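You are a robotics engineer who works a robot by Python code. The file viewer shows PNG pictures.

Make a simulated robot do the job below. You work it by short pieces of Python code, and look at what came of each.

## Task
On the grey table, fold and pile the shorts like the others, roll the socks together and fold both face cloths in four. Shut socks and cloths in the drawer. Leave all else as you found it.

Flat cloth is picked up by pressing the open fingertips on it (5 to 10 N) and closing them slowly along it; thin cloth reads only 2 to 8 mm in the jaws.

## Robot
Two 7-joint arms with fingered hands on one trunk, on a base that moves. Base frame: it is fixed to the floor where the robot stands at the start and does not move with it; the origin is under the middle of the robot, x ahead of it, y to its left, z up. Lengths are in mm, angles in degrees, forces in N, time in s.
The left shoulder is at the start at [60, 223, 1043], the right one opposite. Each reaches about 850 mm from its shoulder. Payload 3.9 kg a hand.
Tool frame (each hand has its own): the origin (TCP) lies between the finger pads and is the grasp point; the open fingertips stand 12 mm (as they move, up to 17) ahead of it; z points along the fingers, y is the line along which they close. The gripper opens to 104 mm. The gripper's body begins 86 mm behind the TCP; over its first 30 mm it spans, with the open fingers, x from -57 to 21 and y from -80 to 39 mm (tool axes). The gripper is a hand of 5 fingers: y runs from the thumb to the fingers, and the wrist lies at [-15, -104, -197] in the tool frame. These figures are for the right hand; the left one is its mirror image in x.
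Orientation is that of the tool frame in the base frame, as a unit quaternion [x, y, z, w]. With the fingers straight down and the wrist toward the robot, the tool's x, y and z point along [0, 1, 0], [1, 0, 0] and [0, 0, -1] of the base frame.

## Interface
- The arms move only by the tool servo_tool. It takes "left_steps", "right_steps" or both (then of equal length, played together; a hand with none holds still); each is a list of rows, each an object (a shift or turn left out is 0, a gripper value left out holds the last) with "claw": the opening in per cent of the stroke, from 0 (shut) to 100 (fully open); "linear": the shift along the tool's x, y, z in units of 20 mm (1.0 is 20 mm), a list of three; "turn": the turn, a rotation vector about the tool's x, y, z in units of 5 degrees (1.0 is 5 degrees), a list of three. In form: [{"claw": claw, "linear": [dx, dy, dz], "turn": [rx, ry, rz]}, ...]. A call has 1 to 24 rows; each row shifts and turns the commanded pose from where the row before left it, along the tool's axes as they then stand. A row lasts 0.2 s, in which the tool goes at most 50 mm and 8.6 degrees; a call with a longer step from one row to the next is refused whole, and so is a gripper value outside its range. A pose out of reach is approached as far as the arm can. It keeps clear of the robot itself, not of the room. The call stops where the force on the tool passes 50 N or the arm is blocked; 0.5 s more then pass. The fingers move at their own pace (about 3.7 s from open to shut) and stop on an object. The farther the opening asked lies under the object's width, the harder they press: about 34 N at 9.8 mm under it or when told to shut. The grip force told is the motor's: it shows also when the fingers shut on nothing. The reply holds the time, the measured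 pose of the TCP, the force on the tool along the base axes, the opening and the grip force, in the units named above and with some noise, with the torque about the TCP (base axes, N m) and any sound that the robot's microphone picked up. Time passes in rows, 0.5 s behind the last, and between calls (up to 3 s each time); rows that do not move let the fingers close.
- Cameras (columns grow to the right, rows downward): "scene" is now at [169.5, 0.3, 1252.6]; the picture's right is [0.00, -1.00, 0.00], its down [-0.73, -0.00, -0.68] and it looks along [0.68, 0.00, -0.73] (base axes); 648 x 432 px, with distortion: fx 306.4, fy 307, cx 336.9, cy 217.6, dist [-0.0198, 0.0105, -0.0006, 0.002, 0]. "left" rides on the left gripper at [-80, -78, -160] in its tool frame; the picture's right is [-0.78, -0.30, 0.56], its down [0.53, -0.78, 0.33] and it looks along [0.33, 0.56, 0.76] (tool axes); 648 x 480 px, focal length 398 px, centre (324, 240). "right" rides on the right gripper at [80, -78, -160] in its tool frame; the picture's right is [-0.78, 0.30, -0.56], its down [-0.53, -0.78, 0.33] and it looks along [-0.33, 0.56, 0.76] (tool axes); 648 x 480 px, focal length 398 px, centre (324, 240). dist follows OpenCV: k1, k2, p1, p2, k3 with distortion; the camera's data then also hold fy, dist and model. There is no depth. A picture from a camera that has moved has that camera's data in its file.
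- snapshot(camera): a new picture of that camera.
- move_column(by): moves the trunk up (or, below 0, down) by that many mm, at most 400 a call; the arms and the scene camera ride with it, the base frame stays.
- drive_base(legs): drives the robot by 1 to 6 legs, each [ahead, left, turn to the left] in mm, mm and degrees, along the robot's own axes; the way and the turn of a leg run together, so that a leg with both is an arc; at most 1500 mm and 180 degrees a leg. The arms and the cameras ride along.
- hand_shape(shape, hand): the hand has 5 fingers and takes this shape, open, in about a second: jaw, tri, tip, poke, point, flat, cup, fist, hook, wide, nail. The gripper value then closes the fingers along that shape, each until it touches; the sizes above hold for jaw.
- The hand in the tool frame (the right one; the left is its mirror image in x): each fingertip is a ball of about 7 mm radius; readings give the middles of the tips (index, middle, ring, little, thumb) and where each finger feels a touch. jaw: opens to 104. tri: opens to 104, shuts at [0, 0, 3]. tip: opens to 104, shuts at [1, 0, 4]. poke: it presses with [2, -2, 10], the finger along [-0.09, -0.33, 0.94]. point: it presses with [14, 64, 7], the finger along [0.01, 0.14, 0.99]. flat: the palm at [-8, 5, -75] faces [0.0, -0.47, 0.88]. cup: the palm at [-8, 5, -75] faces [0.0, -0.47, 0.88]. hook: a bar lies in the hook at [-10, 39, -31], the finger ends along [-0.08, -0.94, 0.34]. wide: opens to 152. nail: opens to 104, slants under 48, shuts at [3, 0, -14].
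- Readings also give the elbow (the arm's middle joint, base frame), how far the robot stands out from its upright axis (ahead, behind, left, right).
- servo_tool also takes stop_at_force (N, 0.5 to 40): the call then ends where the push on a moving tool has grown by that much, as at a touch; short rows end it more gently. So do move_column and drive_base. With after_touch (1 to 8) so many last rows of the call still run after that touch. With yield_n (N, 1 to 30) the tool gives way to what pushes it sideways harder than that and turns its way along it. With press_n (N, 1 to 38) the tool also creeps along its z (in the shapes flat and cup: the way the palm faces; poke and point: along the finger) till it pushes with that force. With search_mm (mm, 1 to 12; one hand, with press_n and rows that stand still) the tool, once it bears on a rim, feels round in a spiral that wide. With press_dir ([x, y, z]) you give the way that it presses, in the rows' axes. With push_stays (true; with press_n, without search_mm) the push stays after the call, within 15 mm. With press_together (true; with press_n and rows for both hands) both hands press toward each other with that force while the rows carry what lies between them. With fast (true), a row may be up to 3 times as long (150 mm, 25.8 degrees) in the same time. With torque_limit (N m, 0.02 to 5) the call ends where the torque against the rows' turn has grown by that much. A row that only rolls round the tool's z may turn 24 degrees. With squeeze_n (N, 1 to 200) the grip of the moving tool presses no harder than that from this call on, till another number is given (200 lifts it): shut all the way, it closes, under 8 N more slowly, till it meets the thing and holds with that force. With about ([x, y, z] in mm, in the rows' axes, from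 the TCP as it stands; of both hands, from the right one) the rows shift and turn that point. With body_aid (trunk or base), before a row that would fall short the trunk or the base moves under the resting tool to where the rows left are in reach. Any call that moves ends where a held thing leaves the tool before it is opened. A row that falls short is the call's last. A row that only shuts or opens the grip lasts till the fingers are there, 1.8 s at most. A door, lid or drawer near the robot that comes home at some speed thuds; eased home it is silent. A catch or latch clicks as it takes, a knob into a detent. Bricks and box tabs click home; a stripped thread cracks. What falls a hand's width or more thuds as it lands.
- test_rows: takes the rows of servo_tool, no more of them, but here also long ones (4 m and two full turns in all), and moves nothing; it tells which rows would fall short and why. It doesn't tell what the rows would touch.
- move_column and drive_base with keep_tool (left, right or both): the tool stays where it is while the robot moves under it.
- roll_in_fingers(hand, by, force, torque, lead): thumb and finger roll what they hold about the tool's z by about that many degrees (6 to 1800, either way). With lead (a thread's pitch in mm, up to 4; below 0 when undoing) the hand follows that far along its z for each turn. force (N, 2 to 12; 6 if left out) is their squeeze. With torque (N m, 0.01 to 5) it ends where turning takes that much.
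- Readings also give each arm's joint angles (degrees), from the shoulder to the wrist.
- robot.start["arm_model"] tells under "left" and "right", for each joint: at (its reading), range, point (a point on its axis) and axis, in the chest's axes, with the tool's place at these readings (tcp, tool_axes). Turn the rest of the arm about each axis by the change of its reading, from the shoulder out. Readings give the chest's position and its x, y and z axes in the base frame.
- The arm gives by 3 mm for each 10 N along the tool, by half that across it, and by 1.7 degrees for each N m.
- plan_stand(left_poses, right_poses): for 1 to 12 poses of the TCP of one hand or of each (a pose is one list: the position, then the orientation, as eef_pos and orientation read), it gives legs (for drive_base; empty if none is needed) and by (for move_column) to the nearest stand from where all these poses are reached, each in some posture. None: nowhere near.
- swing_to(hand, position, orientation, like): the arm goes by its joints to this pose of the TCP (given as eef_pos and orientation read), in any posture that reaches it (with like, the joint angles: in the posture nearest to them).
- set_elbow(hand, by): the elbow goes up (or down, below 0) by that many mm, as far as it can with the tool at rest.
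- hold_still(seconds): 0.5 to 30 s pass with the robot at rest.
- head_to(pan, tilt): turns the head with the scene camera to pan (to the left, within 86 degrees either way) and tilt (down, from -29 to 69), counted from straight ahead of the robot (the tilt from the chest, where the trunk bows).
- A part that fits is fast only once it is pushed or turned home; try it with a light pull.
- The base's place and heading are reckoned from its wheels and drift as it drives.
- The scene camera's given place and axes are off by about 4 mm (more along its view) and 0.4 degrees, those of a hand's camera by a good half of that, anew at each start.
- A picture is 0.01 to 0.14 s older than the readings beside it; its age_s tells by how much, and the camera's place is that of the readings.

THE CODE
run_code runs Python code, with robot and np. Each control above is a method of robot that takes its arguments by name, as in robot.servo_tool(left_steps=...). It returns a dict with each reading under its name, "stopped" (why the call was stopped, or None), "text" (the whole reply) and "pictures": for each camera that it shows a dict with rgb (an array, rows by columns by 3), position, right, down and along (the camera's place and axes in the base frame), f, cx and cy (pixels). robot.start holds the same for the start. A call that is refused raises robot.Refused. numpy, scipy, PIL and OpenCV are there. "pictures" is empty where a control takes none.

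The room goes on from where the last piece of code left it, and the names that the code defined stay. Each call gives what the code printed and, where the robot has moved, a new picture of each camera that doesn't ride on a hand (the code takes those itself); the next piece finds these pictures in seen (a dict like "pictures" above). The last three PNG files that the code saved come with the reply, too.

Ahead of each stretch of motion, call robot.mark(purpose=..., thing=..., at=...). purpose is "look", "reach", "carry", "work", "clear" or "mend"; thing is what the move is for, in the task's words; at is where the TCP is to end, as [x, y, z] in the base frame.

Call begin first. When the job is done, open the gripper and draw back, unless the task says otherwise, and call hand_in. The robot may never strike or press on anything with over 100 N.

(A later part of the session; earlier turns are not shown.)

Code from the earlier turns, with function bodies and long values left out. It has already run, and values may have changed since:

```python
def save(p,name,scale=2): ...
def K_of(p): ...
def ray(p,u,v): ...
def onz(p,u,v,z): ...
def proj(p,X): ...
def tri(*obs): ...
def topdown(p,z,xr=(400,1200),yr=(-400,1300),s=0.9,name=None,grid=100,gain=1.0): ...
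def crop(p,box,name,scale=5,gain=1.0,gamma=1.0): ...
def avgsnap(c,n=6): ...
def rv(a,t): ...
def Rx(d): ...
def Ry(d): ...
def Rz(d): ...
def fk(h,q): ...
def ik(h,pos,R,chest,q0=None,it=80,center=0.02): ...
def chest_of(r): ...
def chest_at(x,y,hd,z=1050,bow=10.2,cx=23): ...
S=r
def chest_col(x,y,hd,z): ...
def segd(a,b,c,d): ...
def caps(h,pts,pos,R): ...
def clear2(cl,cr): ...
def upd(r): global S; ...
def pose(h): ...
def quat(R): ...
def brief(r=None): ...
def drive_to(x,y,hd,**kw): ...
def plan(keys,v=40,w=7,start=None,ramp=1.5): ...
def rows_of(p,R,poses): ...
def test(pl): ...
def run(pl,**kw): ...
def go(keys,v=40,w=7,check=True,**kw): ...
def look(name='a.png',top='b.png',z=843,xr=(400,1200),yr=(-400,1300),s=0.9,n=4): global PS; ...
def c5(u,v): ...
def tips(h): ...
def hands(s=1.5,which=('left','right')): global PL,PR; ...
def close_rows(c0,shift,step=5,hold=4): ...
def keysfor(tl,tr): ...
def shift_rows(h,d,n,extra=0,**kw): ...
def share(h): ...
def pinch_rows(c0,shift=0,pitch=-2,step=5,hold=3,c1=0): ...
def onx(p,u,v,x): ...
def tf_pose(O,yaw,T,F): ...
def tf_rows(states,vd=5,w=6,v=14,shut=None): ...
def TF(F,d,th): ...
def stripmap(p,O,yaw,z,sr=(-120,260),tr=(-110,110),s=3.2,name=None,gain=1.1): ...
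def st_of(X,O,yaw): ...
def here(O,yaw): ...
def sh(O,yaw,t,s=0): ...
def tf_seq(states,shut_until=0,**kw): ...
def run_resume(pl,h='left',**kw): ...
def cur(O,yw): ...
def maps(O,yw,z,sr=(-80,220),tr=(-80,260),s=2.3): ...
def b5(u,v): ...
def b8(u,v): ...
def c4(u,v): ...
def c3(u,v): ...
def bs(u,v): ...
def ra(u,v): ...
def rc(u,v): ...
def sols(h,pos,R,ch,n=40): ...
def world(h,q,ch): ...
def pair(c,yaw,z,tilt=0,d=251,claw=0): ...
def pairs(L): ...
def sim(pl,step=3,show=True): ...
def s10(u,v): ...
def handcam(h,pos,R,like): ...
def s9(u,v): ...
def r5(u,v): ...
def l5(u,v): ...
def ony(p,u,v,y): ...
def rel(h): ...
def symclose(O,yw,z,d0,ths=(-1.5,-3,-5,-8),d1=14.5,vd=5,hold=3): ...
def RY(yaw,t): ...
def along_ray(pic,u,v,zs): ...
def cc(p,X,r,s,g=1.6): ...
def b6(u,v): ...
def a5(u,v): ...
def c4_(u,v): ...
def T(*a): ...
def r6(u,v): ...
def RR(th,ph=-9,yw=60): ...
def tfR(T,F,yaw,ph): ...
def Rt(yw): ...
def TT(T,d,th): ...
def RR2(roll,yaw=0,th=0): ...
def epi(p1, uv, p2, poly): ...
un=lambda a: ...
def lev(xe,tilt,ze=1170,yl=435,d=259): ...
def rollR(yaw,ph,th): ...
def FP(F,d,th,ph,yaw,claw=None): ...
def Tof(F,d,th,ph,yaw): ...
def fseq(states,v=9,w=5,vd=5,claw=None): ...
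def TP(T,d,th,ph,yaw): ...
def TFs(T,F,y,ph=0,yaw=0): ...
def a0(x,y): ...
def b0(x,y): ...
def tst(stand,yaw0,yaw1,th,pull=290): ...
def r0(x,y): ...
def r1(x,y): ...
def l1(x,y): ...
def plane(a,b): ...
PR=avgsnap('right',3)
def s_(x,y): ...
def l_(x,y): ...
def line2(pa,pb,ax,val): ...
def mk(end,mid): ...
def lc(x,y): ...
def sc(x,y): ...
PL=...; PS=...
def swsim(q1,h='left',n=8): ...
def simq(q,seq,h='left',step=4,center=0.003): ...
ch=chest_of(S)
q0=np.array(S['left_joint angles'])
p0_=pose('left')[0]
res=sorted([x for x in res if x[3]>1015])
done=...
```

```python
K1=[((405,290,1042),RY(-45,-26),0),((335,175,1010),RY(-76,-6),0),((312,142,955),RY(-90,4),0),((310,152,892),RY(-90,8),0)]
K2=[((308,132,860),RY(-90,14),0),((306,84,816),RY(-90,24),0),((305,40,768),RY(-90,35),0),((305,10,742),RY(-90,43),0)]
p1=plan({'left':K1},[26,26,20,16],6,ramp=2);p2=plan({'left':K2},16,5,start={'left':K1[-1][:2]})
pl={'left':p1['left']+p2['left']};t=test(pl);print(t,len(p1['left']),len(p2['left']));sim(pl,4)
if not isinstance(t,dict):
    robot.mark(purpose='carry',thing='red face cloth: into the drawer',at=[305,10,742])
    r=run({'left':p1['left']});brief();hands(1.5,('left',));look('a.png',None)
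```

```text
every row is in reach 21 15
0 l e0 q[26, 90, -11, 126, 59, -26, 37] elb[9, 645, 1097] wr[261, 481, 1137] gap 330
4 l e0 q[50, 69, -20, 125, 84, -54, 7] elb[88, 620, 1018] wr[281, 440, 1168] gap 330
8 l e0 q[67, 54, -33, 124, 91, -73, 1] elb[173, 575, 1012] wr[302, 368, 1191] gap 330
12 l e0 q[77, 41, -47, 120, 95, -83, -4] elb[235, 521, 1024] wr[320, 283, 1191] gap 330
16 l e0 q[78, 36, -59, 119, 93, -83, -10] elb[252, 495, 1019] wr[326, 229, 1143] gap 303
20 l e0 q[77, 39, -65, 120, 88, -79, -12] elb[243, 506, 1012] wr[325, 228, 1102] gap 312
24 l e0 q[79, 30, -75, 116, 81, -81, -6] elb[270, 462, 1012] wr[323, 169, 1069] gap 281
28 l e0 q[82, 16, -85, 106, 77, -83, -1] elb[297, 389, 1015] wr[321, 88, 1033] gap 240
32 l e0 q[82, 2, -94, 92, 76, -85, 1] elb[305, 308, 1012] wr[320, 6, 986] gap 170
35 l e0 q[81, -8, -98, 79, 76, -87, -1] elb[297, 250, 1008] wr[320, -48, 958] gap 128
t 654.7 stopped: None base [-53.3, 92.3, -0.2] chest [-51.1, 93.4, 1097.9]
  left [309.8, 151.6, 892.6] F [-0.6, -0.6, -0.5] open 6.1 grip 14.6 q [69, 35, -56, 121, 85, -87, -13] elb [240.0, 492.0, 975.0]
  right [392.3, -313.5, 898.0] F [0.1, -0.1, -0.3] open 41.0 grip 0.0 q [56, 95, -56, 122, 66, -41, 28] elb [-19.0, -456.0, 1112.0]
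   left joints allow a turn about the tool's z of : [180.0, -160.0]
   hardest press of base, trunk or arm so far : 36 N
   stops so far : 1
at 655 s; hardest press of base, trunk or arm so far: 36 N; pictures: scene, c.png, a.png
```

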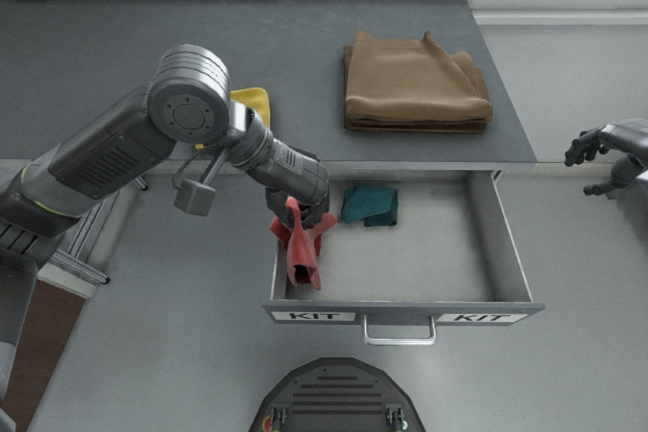

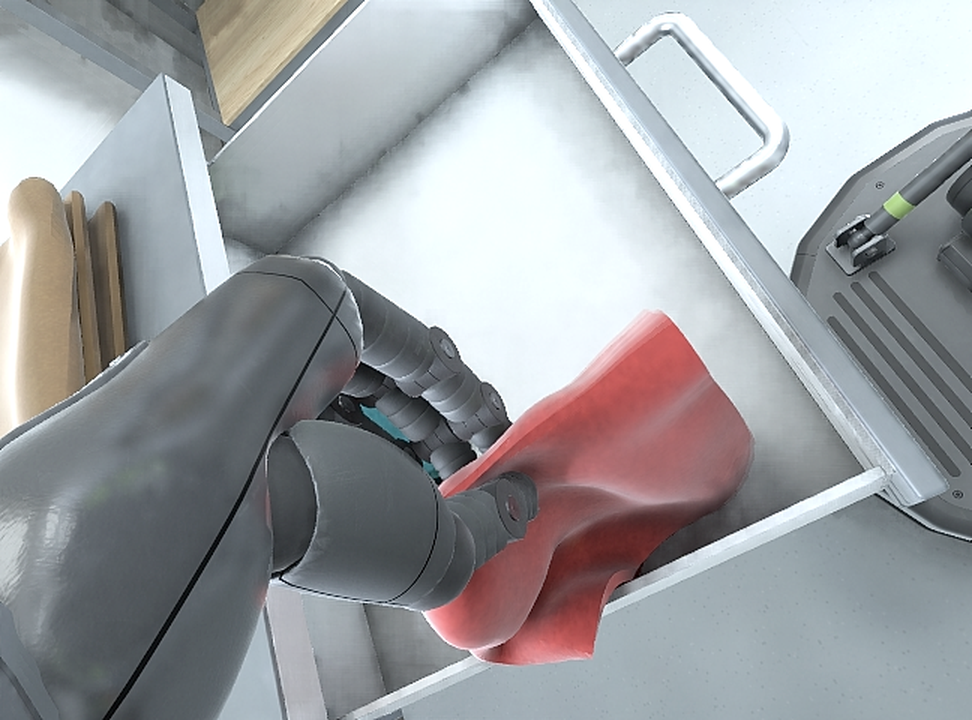

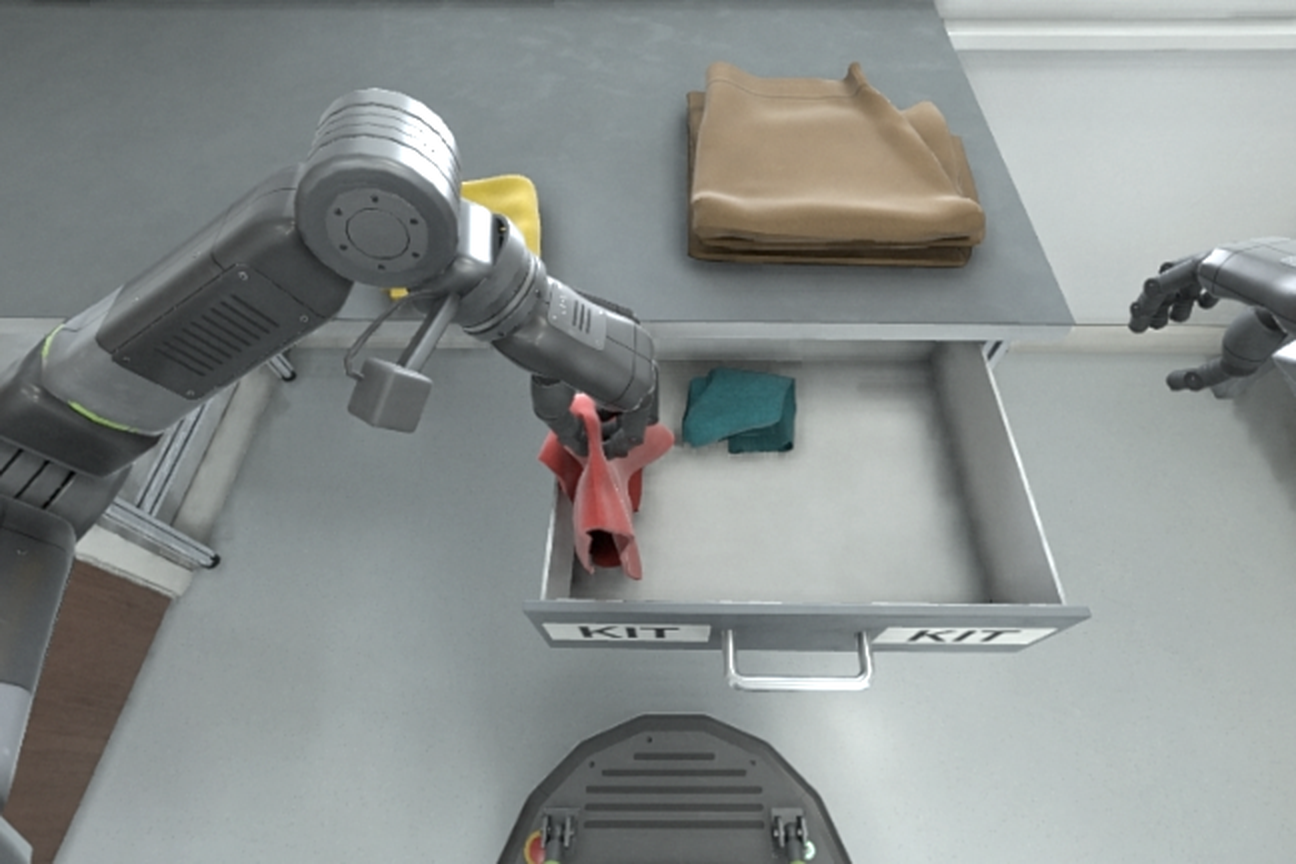

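```python
r=go({'left':[((310,118,886),RY(-90,10),0)]},12,5);r=upd(robot.hold_still(seconds=1.0));brief()
hands(1.5,('left',));look(None,None);crop(PS,(250,170,390,310),'a.png',7,1.4,0.8)
```

```text
t 658.2 stopped: None base [-53.3, 92.3, -0.2] chest [-51.0, 93.2, 1097.9]
  left [310.0, 118.6, 886.7] F [-0.5, -0.4, -0.6] open 6.1 grip 14.6 q [71, 28, -59, 118, 81, -89, -8] elb [261.0, 457.0, 975.0]
  right [392.4, -313.5, 898.0] F [-0.1, -0.2, -0.4] open 41.0 grip 0.0 q [56, 95, -56, 122, 66, -41, 28] elb [-19.0, -456.0, 1112.0]
   left_mean force : [-0.47, -0.66, -0.62]
   right_mean force : [-0.04, -0.12, -0.36]
   hardest press of base, trunk or arm so far : 36 N
   stops so far : 1
at 658 s; hardest press of base, trunk or arm so far: 36 N; pictures: scene, c.png, a.png
```

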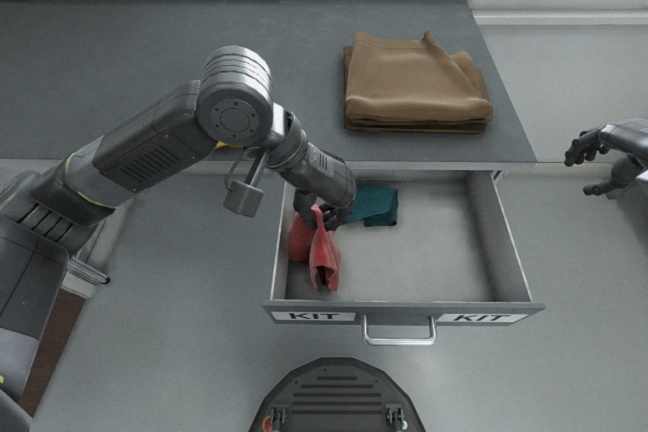

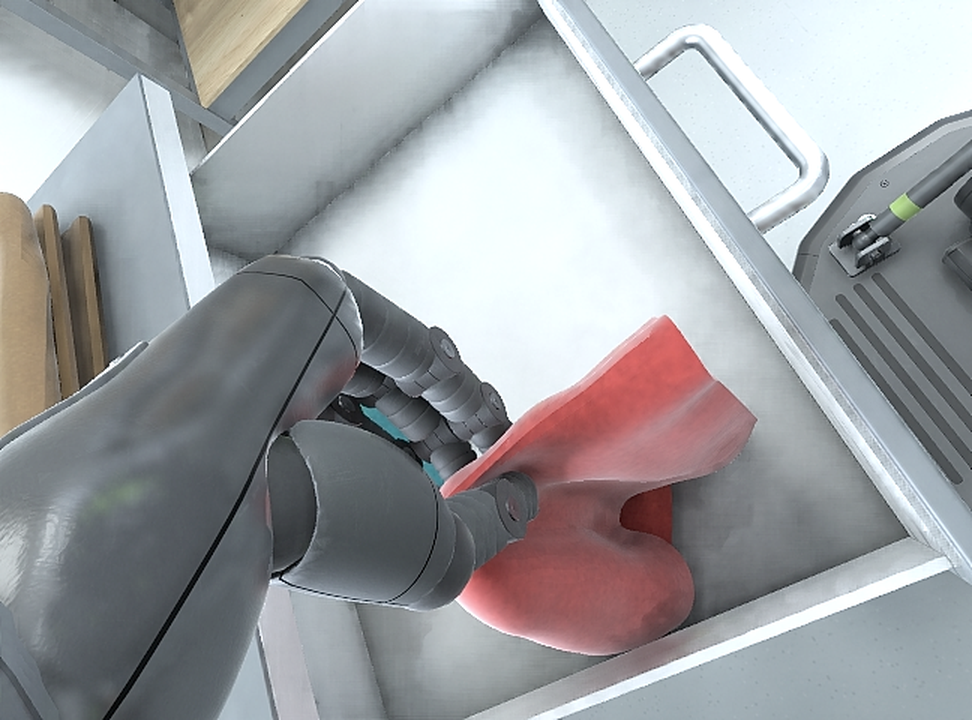

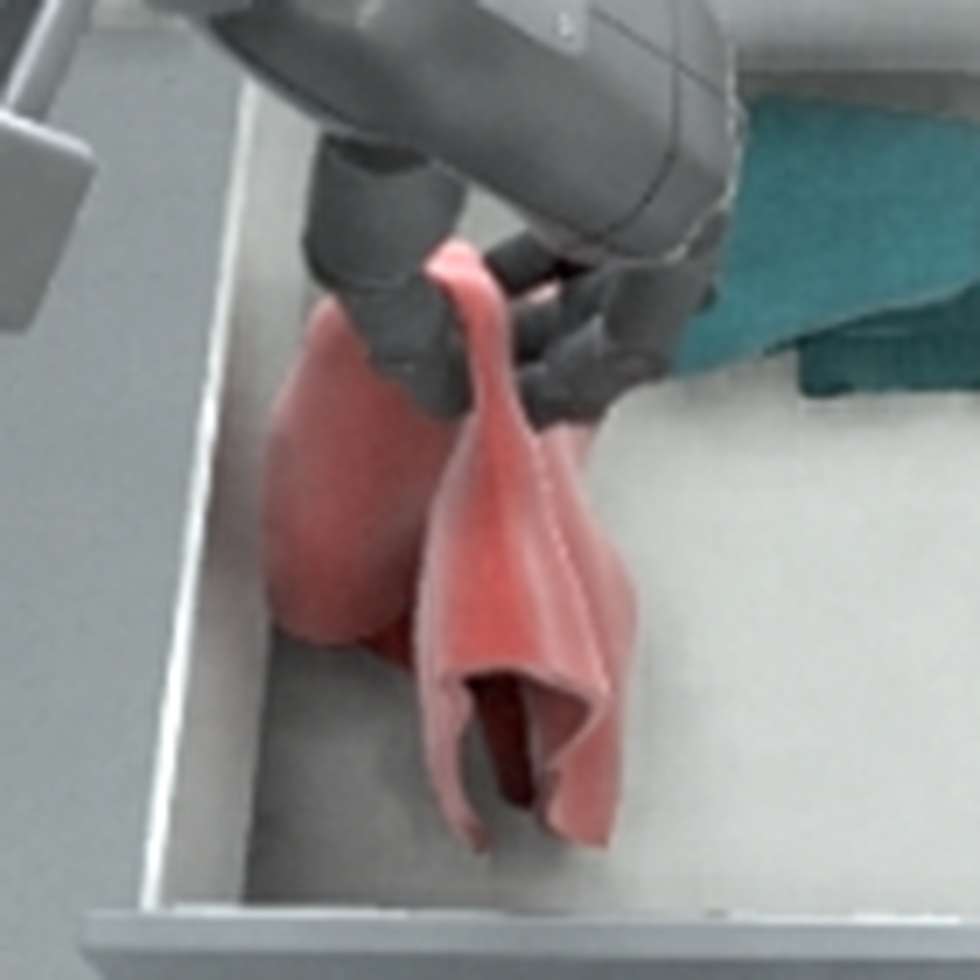

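```python
K2=[((309,92,862),RY(-90,15),0),((307,45,820),RY(-90,25),0),((306,0,770),RY(-90,36),0),((306,-32,743),RY(-90,44),0)]
pl=plan({'left':K2},15,5,ramp=2);t=test(pl);print(t);sim(pl,5)
if not isinstance(t,dict):
    r=run(pl);brief();print(tips('left').round())
    hands(1.5,('left',));look(None,'b.png',725,(190,530),(-220,220),2.4);crop(PS,(250,150,470,320),'a.png',5,1.4,0.8)
```

```text
every row is in reach
0 l e0 q[72, 28, -61, 117, 81, -88, -8] elb[263, 455, 980] wr[326, 182, 1097] gap 275
5 l e0 q[78, 16, -77, 107, 76, -86, -2] elb[294, 386, 999] wr[323, 90, 1059] gap 225
10 l e0 q[81, 0, -90, 90, 75, -86, 0] elb[304, 295, 1009] wr[321, -8, 1005] gap 155
15 l e0 q[80, -16, -97, 68, 76, -89, -4] elb[283, 203, 1005] wr[321, -94, 957] gap 88
t 661.8 stopped: None base [-53.3, 92.3, -0.2] chest [-50.9, 91.5, 1097.9]
  left [307.0, -32.2, 742.1] F [0.4, -1.0, -0.7] open 6.5 grip 13.5 q [75, -16, -90, 68, 68, -95, -5] elb [276.0, 207.0, 978.0]
  right [392.4, -313.6, 898.0] F [0.1, 0.2, -0.5] open 41.0 grip 0.1 q [57, 95, -56, 122, 66, -41, 28] elb [-18.0, -456.0, 1111.0]
   left joints allow a turn about the tool's z of : [30.0, -60.0]
   hardest press of base, trunk or arm so far : 36 N
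   stops so far : 1
[[301. -37. 733.]
 [318. -36. 736.]
 [334. -36. 737.]
 [349. -45. 746.]
 [305. -25. 745.]]
at 662 s; hardest press of base, trunk or arm so far: 36 N; pictures: scene, c.png, b.png, a.png
```

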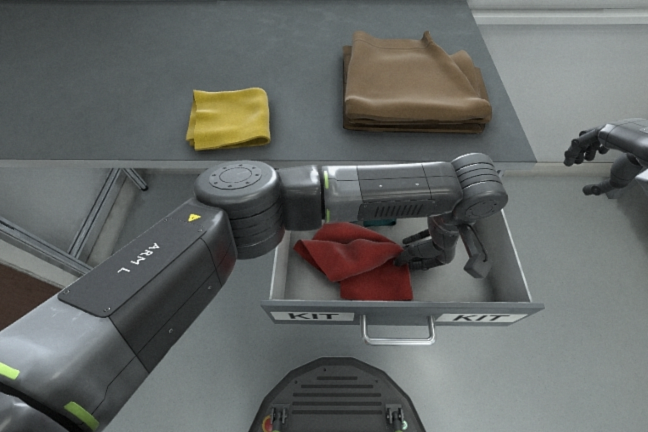

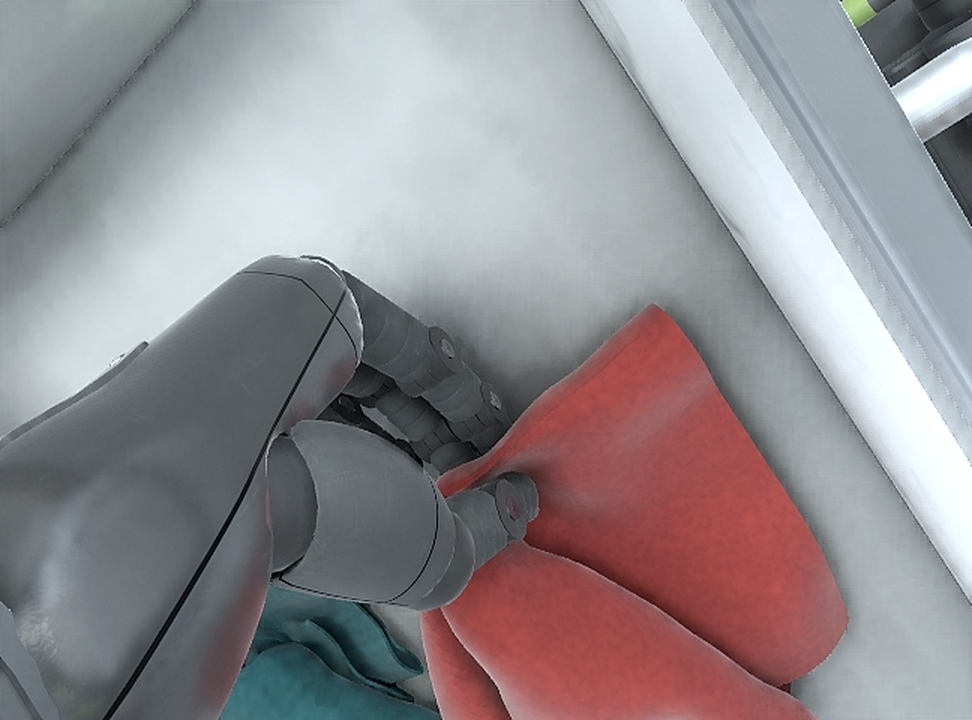

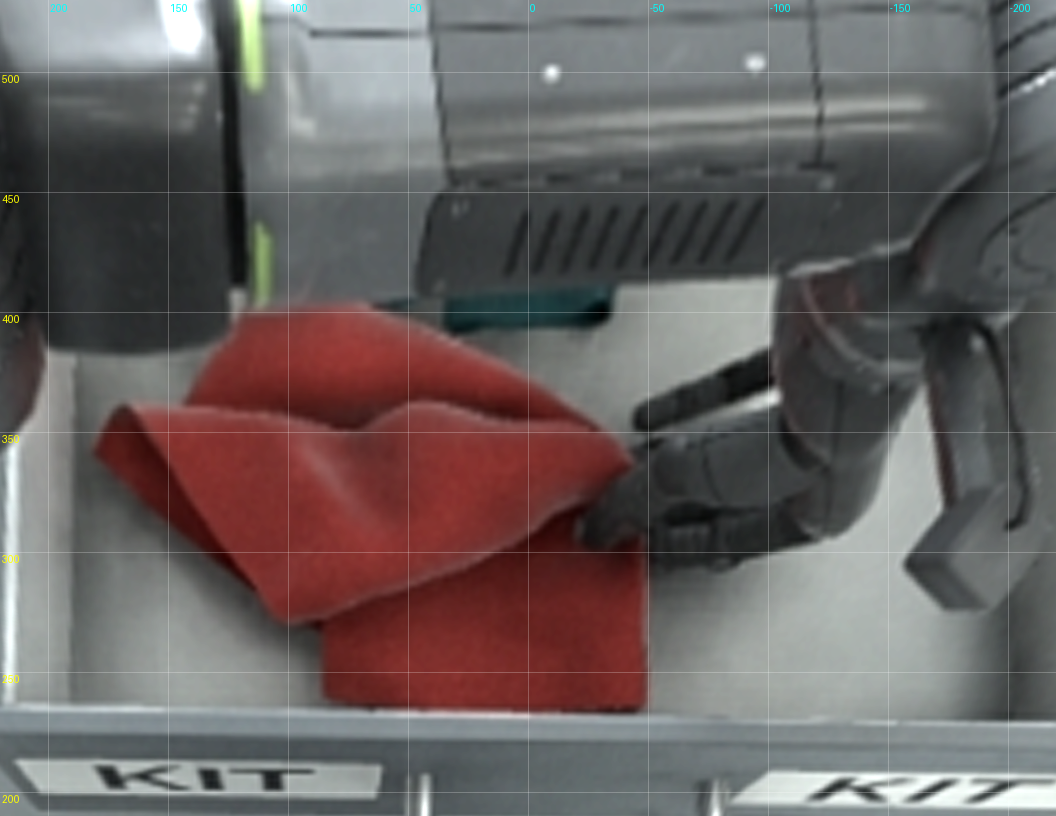

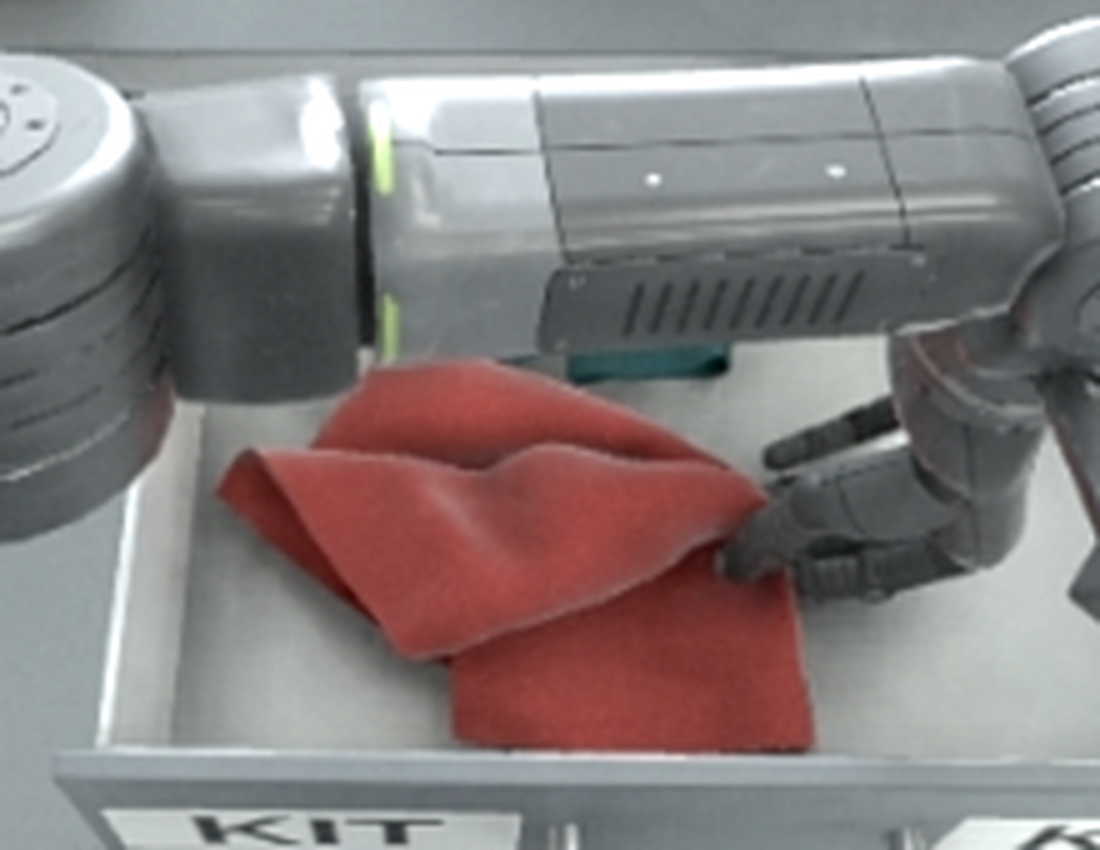

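```python
for th,zz in [(-25,1130),(-40,1130)]:
    K={'left':[((306,0,790),RY(-90,32),0),((310,60,900),RY(-85,12),0),((350,130,1030),RY(-50,-12),0),((400,175,zz),RY(-8,th),0)],
       'right':[((390,-310,915),RR2(0,10,-10),41),((385,-295,955),RR2(14,8,-8),41),((380,-210,1010),RR2(38,4,-4),41),((375,-110,1035),RR2(55,0,0),41)]}
    pl=plan(K,[18,24,28,28],7,ramp=2);print(test(pl),len(pl['left']));sim(pl,4)
```

```text
every row is in reach 23
0 l e0 q[75, -15, -91, 70, 69, -94, -5] elb[279, 211, 982] wr[321, -89, 961] | r e0 q[57, 95, -55, 122, 66, -42, 27] elb[-18, -460, 1108] wr[258, -340, 1077] gap 92
4 l e0 q[81, 3, -85, 94, 74, -87, 1] elb[304, 308, 1007] wr[321, 6, 1029] | r e0 q[58, 96, -54, 120, 79, -41, 22] elb[-24, -459, 1114] wr[259, -353, 1097] gap 179
8 l e0 q[85, 19, -76, 111, 82, -80, 4] elb[299, 403, 1038] wr[320, 109, 1105] | r e0 q[61, 96, -51, 116, 94, -45, 18] elb[-26, -459, 1115] wr[263, -369, 1123] gap 235
12 l e0 q[89, 36, -66, 124, 80, -74, 22] elb[264, 490, 1069] wr[291, 205, 1171] | r e0 q[63, 94, -48, 116, 106, -48, 24] elb[-17, -460, 1108] wr[269, -365, 1146] gap 270
16 l e0 q[96, 44, -61, 131, 71, -76, 46] elb[236, 529, 1101] wr[254, 250, 1218] | r e0 q[65, 91, -47, 119, 110, -46, 36] elb[1, -460, 1098] wr[271, -334, 1150] gap 244
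20 l e0 q[109, 41, -66, 130, 60, -92, 70] elb[242, 513, 1159] wr[227, 226, 1257] | r e0 q[65, 86, -47, 124, 106, -40, 51] elb[24, -458, 1083] wr[271, -292, 1141] gap 218
22 l e0 q[113, 39, -70, 129, 58, -95, 76] elb[241, 505, 1179] wr[226, 215, 1265] | r e0 q[64, 84, -47, 126, 104, -39, 56] elb[31, -457, 1078] wr[271, -280, 1136] gap 211
every row is in reach 24
0 l e0 q[75, -15, -91, 70, 69, -94, -5] elb[279, 211, 982] wr[321, -89, 961] | r e0 q[57, 95, -55, 122, 66, -42, 27] elb[-18, -460, 1108] wr[258, -340, 1077] gap 92
4 l e0 q[81, 3, -85, 94, 74, -87, 1] elb[304, 307, 1007] wr[321, 5, 1028] | r e0 q[58, 96, -54, 120, 78, -41, 22] elb[-24, -459, 1114] wr[259, -353, 1096] gap 178
8 l e0 q[85, 19, -76, 111, 82, -80, 4] elb[299, 403, 1038] wr[320, 108, 1105] | r e0 q[60, 96, -51, 116, 94, -45, 18] elb[-26, -459, 1115] wr[263, -369, 1123] gap 235
12 l e0 q[89, 36, -66, 124, 80, -74, 22] elb[265, 489, 1069] wr[291, 205, 1171] | r e0 q[63, 94, -48, 116, 106, -48, 24] elb[-17, -460, 1108] wr[269, -365, 1146] gap 270
16 l e0 q[94, 46, -60, 132, 69, -73, 45] elb[232, 534, 1095] wr[250, 255, 1210] | r e0 q[65, 91, -47, 119, 110, -46, 36] elb[0, -460, 1098] wr[271, -335, 1150] gap 245
20 l e0 q[101, 44, -64, 138, 48, -87, 69] elb[235, 528, 1126] wr[207, 241, 1219] | r e0 q[65, 87, -47, 123, 107, -42, 49] elb[20, -458, 1086] wr[271, -299, 1145] gap 223
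23 l e0 q[106, 40, -70, 139, 38, -97, 80] elb[246, 510, 1148] wr[197, 219, 1214] | r e0 q[64, 84, -47, 126, 104, -39, 56] elb[31, -457, 1078] wr[271, -280, 1136] gap 211
at 662 s; hardest press of base, trunk or arm so far: 36 N; pictures: scene
```

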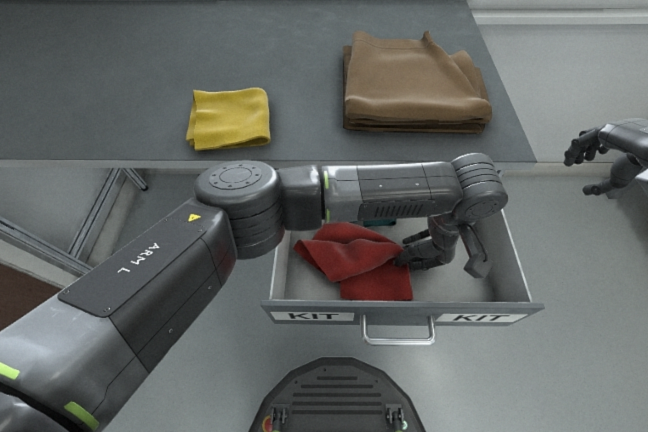

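```python
from PIL import Image
p=robot.snapshot(camera='scene')
print(p.keys())
pp=p['pictures']['scene']
Image.fromarray(pp['rgb']).resize((1296,864),Image.LANCZOS).save('s.png')
l=robot.snapshot(camera='left')['pictures']['left']; r=robot.snapshot(camera='right')['pictures']['right']
Image.fromarray(np.hstack([l['rgb'],r['rgb']])).save('h.png')
print(p['text'])
```

```text
dict_keys(['stopped', 'text', 'taken', 'pictures'])
taken
at 662 s; hardest press of base, trunk or arm so far: 36 N; pictures: s.png, h.png
```

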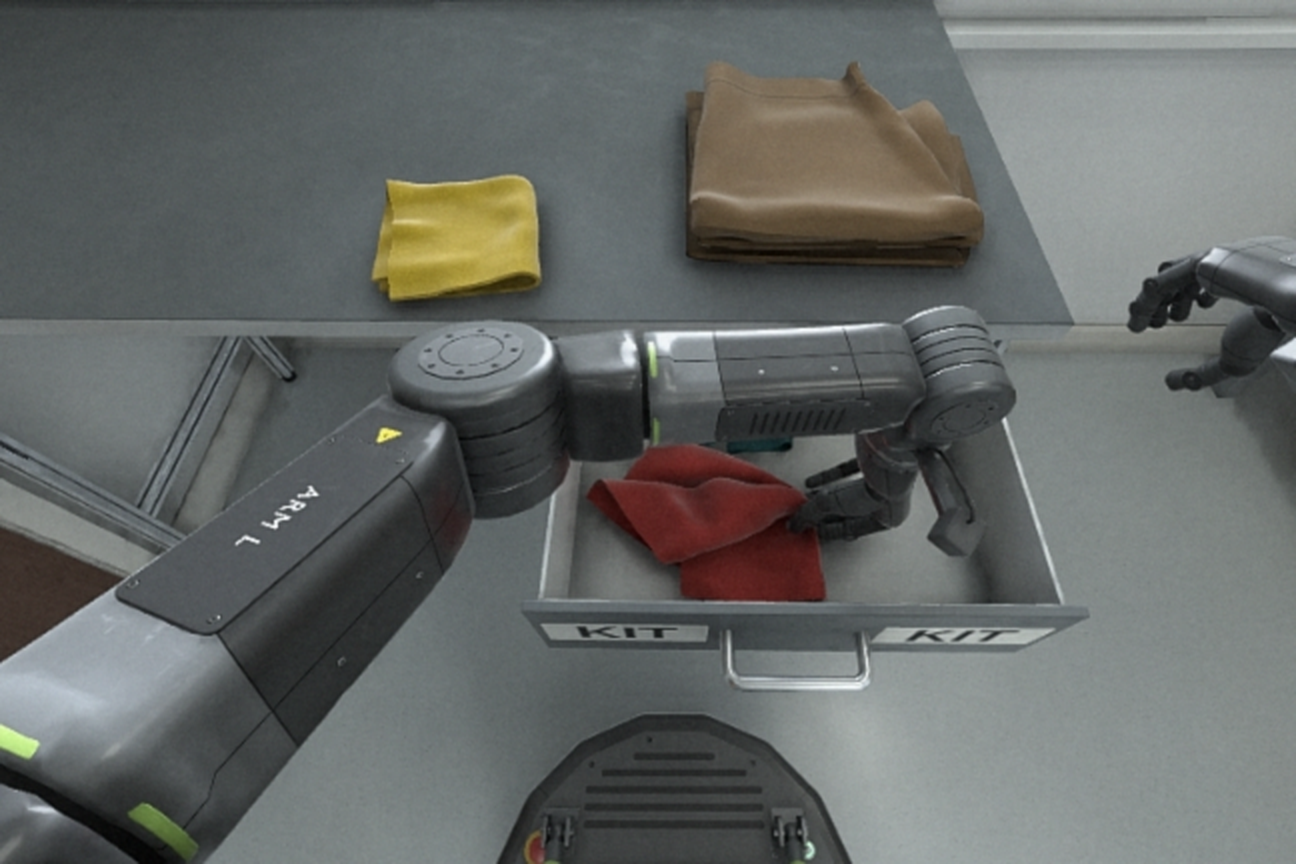

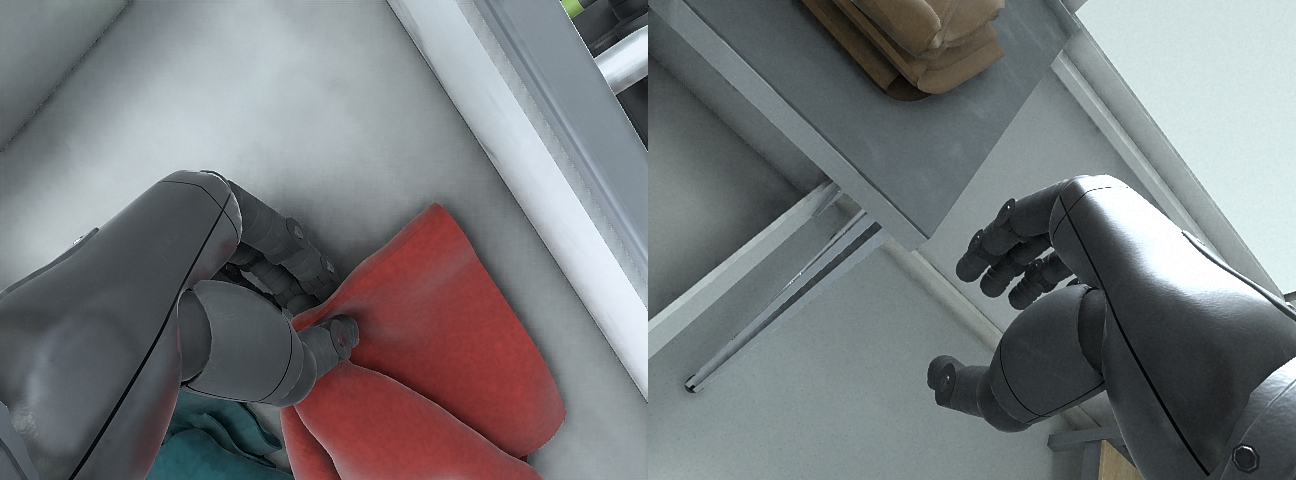

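```python
K={'left':[((306,0,790),RY(-90,32),0),((310,60,900),RY(-85,12),0),((350,130,1030),RY(-50,-12),0),((400,175,1130),RY(-8,-25),0)],'right':[((390,-310,915),RR2(0,10,-10),41),((385,-295,955),RR2(14,8,-8),41),((380,-210,1010),RR2(38,4,-4),41),((375,-110,1035),RR2(55,0,0),41)]}
pl=plan(K,[18,24,28,28],7,ramp=2)
print(test(pl)); sim(pl,3)
```

```text
every row is in reach
0 l e0 q[75, -15, -91, 70, 69, -94, -5] elb[279, 211, 982] wr[321, -89, 961] | r e0 q[57, 95, -55, 122, 66, -42, 27] elb[-18, -460, 1108] wr[258, -340, 1077] gap 92
3 l e0 q[79, -2, -87, 88, 73, -89, 0] elb[300, 281, 999] wr[321, -22, 1009] | r e0 q[57, 96, -54, 121, 74, -41, 24] elb[-23, -460, 1113] wr[258, -348, 1090] gap 150
6 l e0 q[83, 11, -81, 104, 78, -84, 4] elb[306, 358, 1024] wr[320, 58, 1069] | r e0 q[59, 97, -52, 118, 87, -43, 19] elb[-26, -459, 1115] wr[261, -363, 1110] gap 215
9 l e0 q[86, 24, -73, 115, 83, -79, 7] elb[293, 426, 1045] wr[315, 134, 1123] | r e0 q[61, 96, -50, 116, 98, -46, 18] elb[-26, -459, 1114] wr[264, -373, 1129] gap 244
12 l e0 q[89, 36, -66, 124, 80, -74, 22] elb[264, 490, 1069] wr[291, 205, 1171] | r e0 q[63, 94, -48, 116, 106, -48, 24] elb[-17, -460, 1108] wr[269, -365, 1146] gap 270
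15 l e0 q[93, 44, -61, 130, 74, -73, 39] elb[237, 528, 1089] wr[265, 250, 1206] | r e0 q[64, 91, -47, 118, 110, -47, 33] elb[-4, -460, 1100] wr[271, -343, 1150] gap 250
18 l e0 q[102, 43, -62, 131, 65, -83, 59] elb[237, 525, 1128] wr[237, 243, 1240] | r e0 q[65, 88, -47, 122, 109, -44, 43] elb[11, -459, 1091] wr[271, -314, 1147] gap 231
21 l e0 q[112, 39, -68, 129, 58, -95, 75] elb[243, 506, 1172] wr[226, 218, 1263] | r e0 q[64, 85, -47, 125, 105, -39, 55] elb[29, -457, 1080] wr[271, -283, 1137] gap 213
22 l e0 q[113, 39, -70, 129, 58, -95, 76] elb[241, 505, 1179] wr[226, 215, 1265] | r e0 q[64, 84, -47, 126, 104, -39, 56] elb[31, -457, 1078] wr[271, -280, 1136] gap 211
at 662 s; hardest press of base, trunk or arm so far: 36 N; pictures: scene
```

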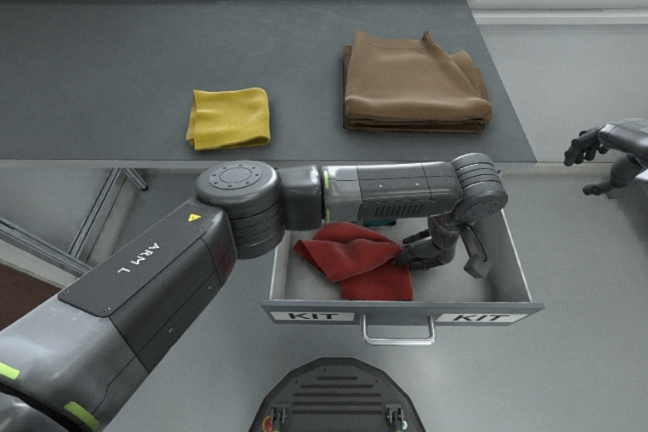

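```python
robot.mark(purpose='mend',thing='red face cloth',at=[400,175,1130])
r=run_resume.__globals__['run'](pl); brief(r)
look('a.png',None); hands()
```

```text
t 667.4 stopped: None base [-53.3, 92.3, -0.2] chest [-51.0, 93.7, 1098.2]
  left [399.0, 176.3, 1130.5] F [-1.0, -0.2, 0.5] open 6.5 grip 14.5 q [105, 36, -60, 129, 54, -103, 72] elb [262.0, 492.0, 1145.0]
  right [375.8, -109.4, 1035.1] F [-0.1, -0.6, -0.1] open 43.2 grip 0.1 q [63, 85, -46, 126, 105, -38, 55] elb [30.0, -453.0, 1081.0]
   left joints allow a turn about the tool's z of : [230.0, -130.0]
   right joints allow a turn about the tool's z of : [130.0, -10.0]
   hardest press of base, trunk or arm so far : 36 N
   stops so far : 1
at 668 s; hardest press of base, trunk or arm so far: 36 N; pictures: scene, a.png, c.png
```

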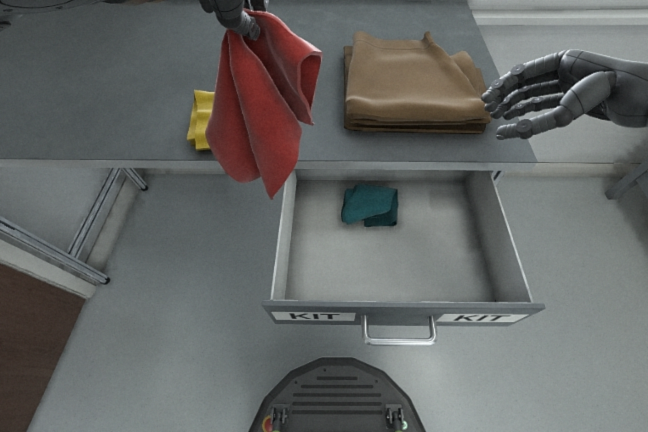

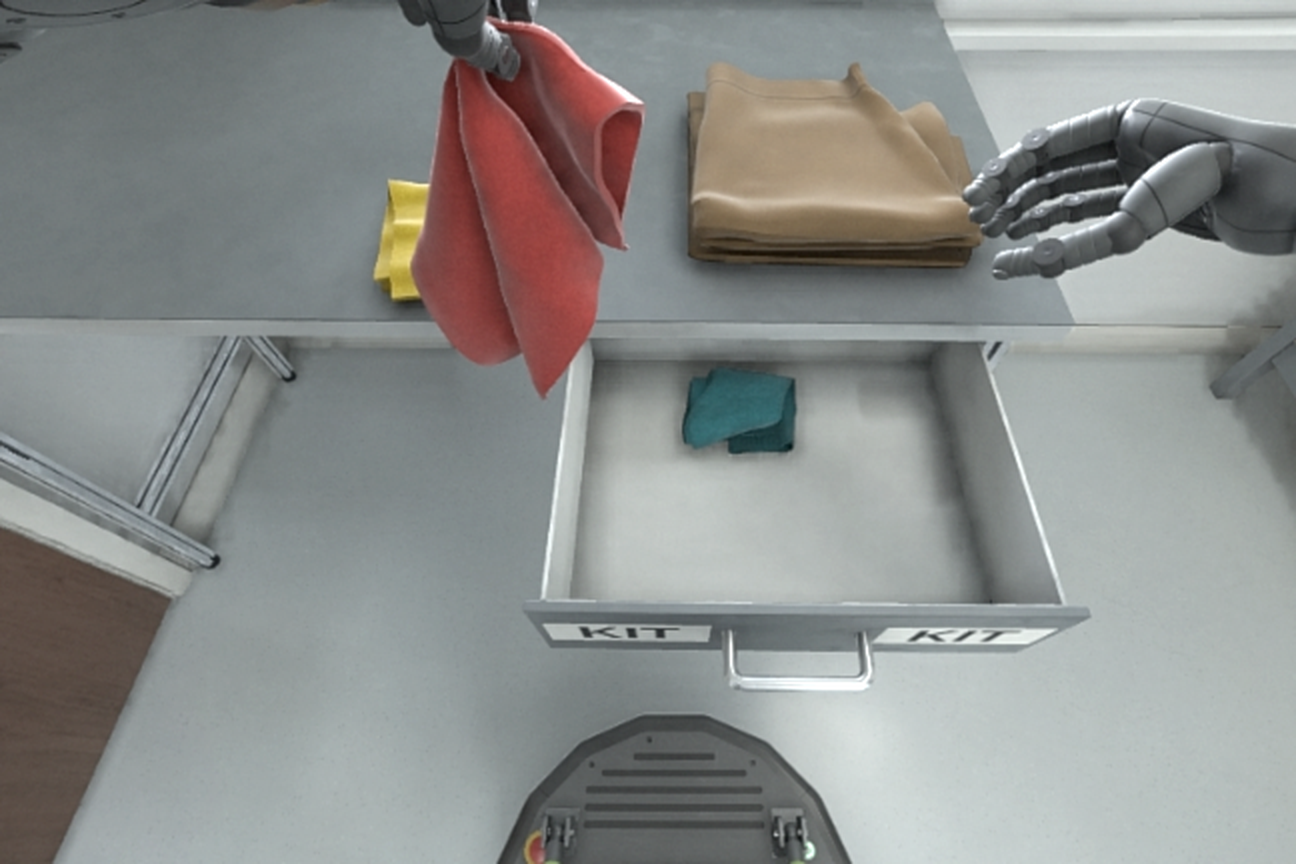

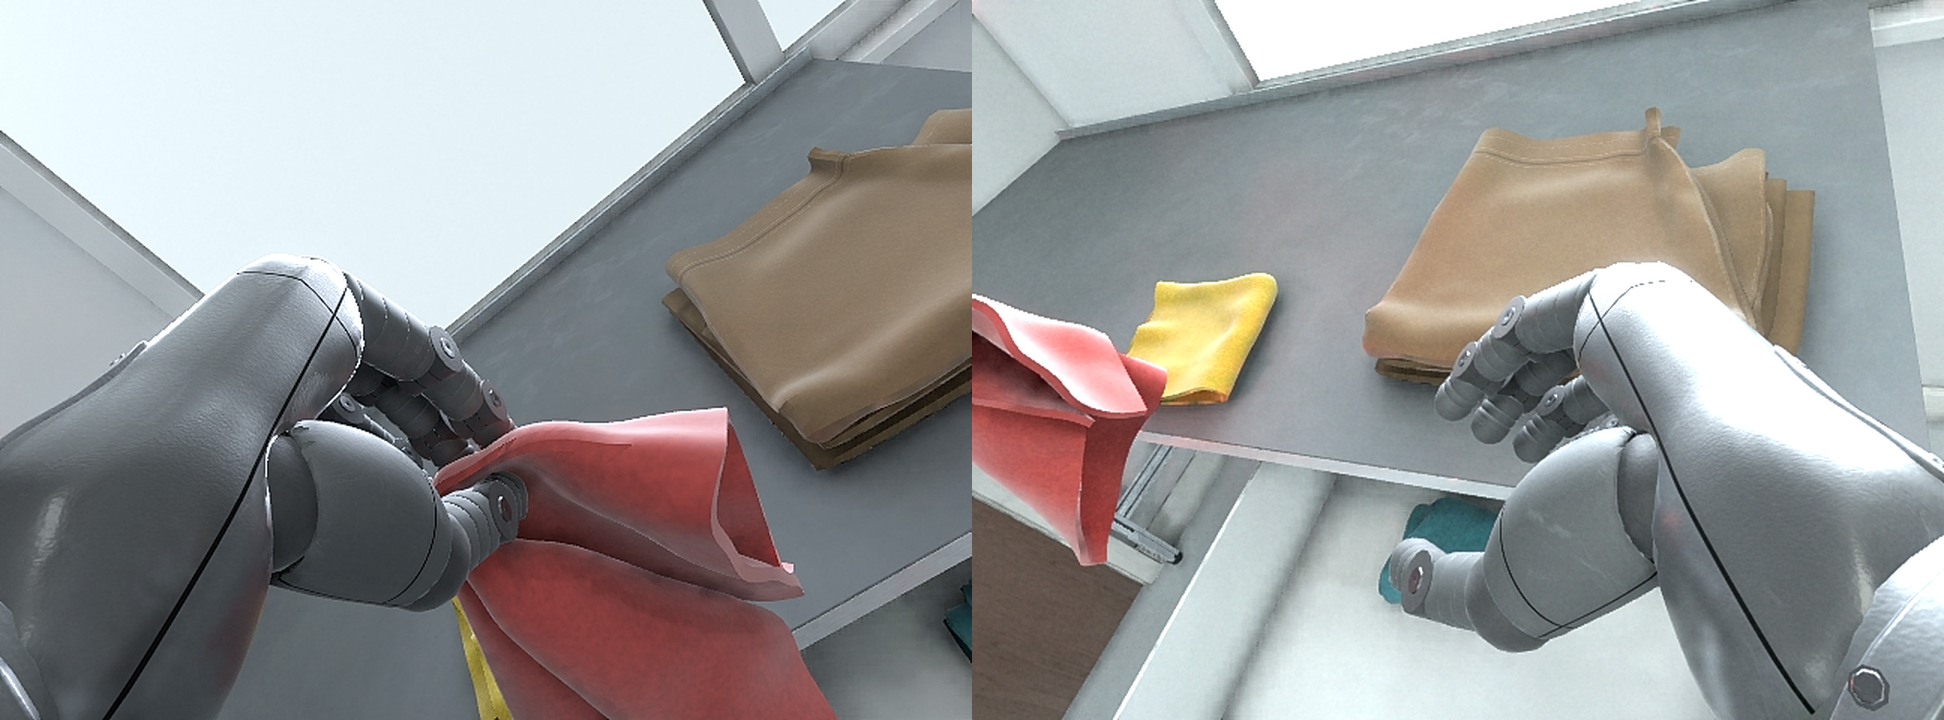

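```python
crop(PS,(190,0,340,210),'a.png',5,1.4,0.8)
crop(PL,(270,240,600,480),'b.png',4,1.1,0.85)
crop(PR,(0,170,200,400),'c.png',5,1.0,1.0)
```

```text
at 668 s; hardest press of base, trunk or arm so far: 36 N; pictures: a.png, b.png, c.png
```

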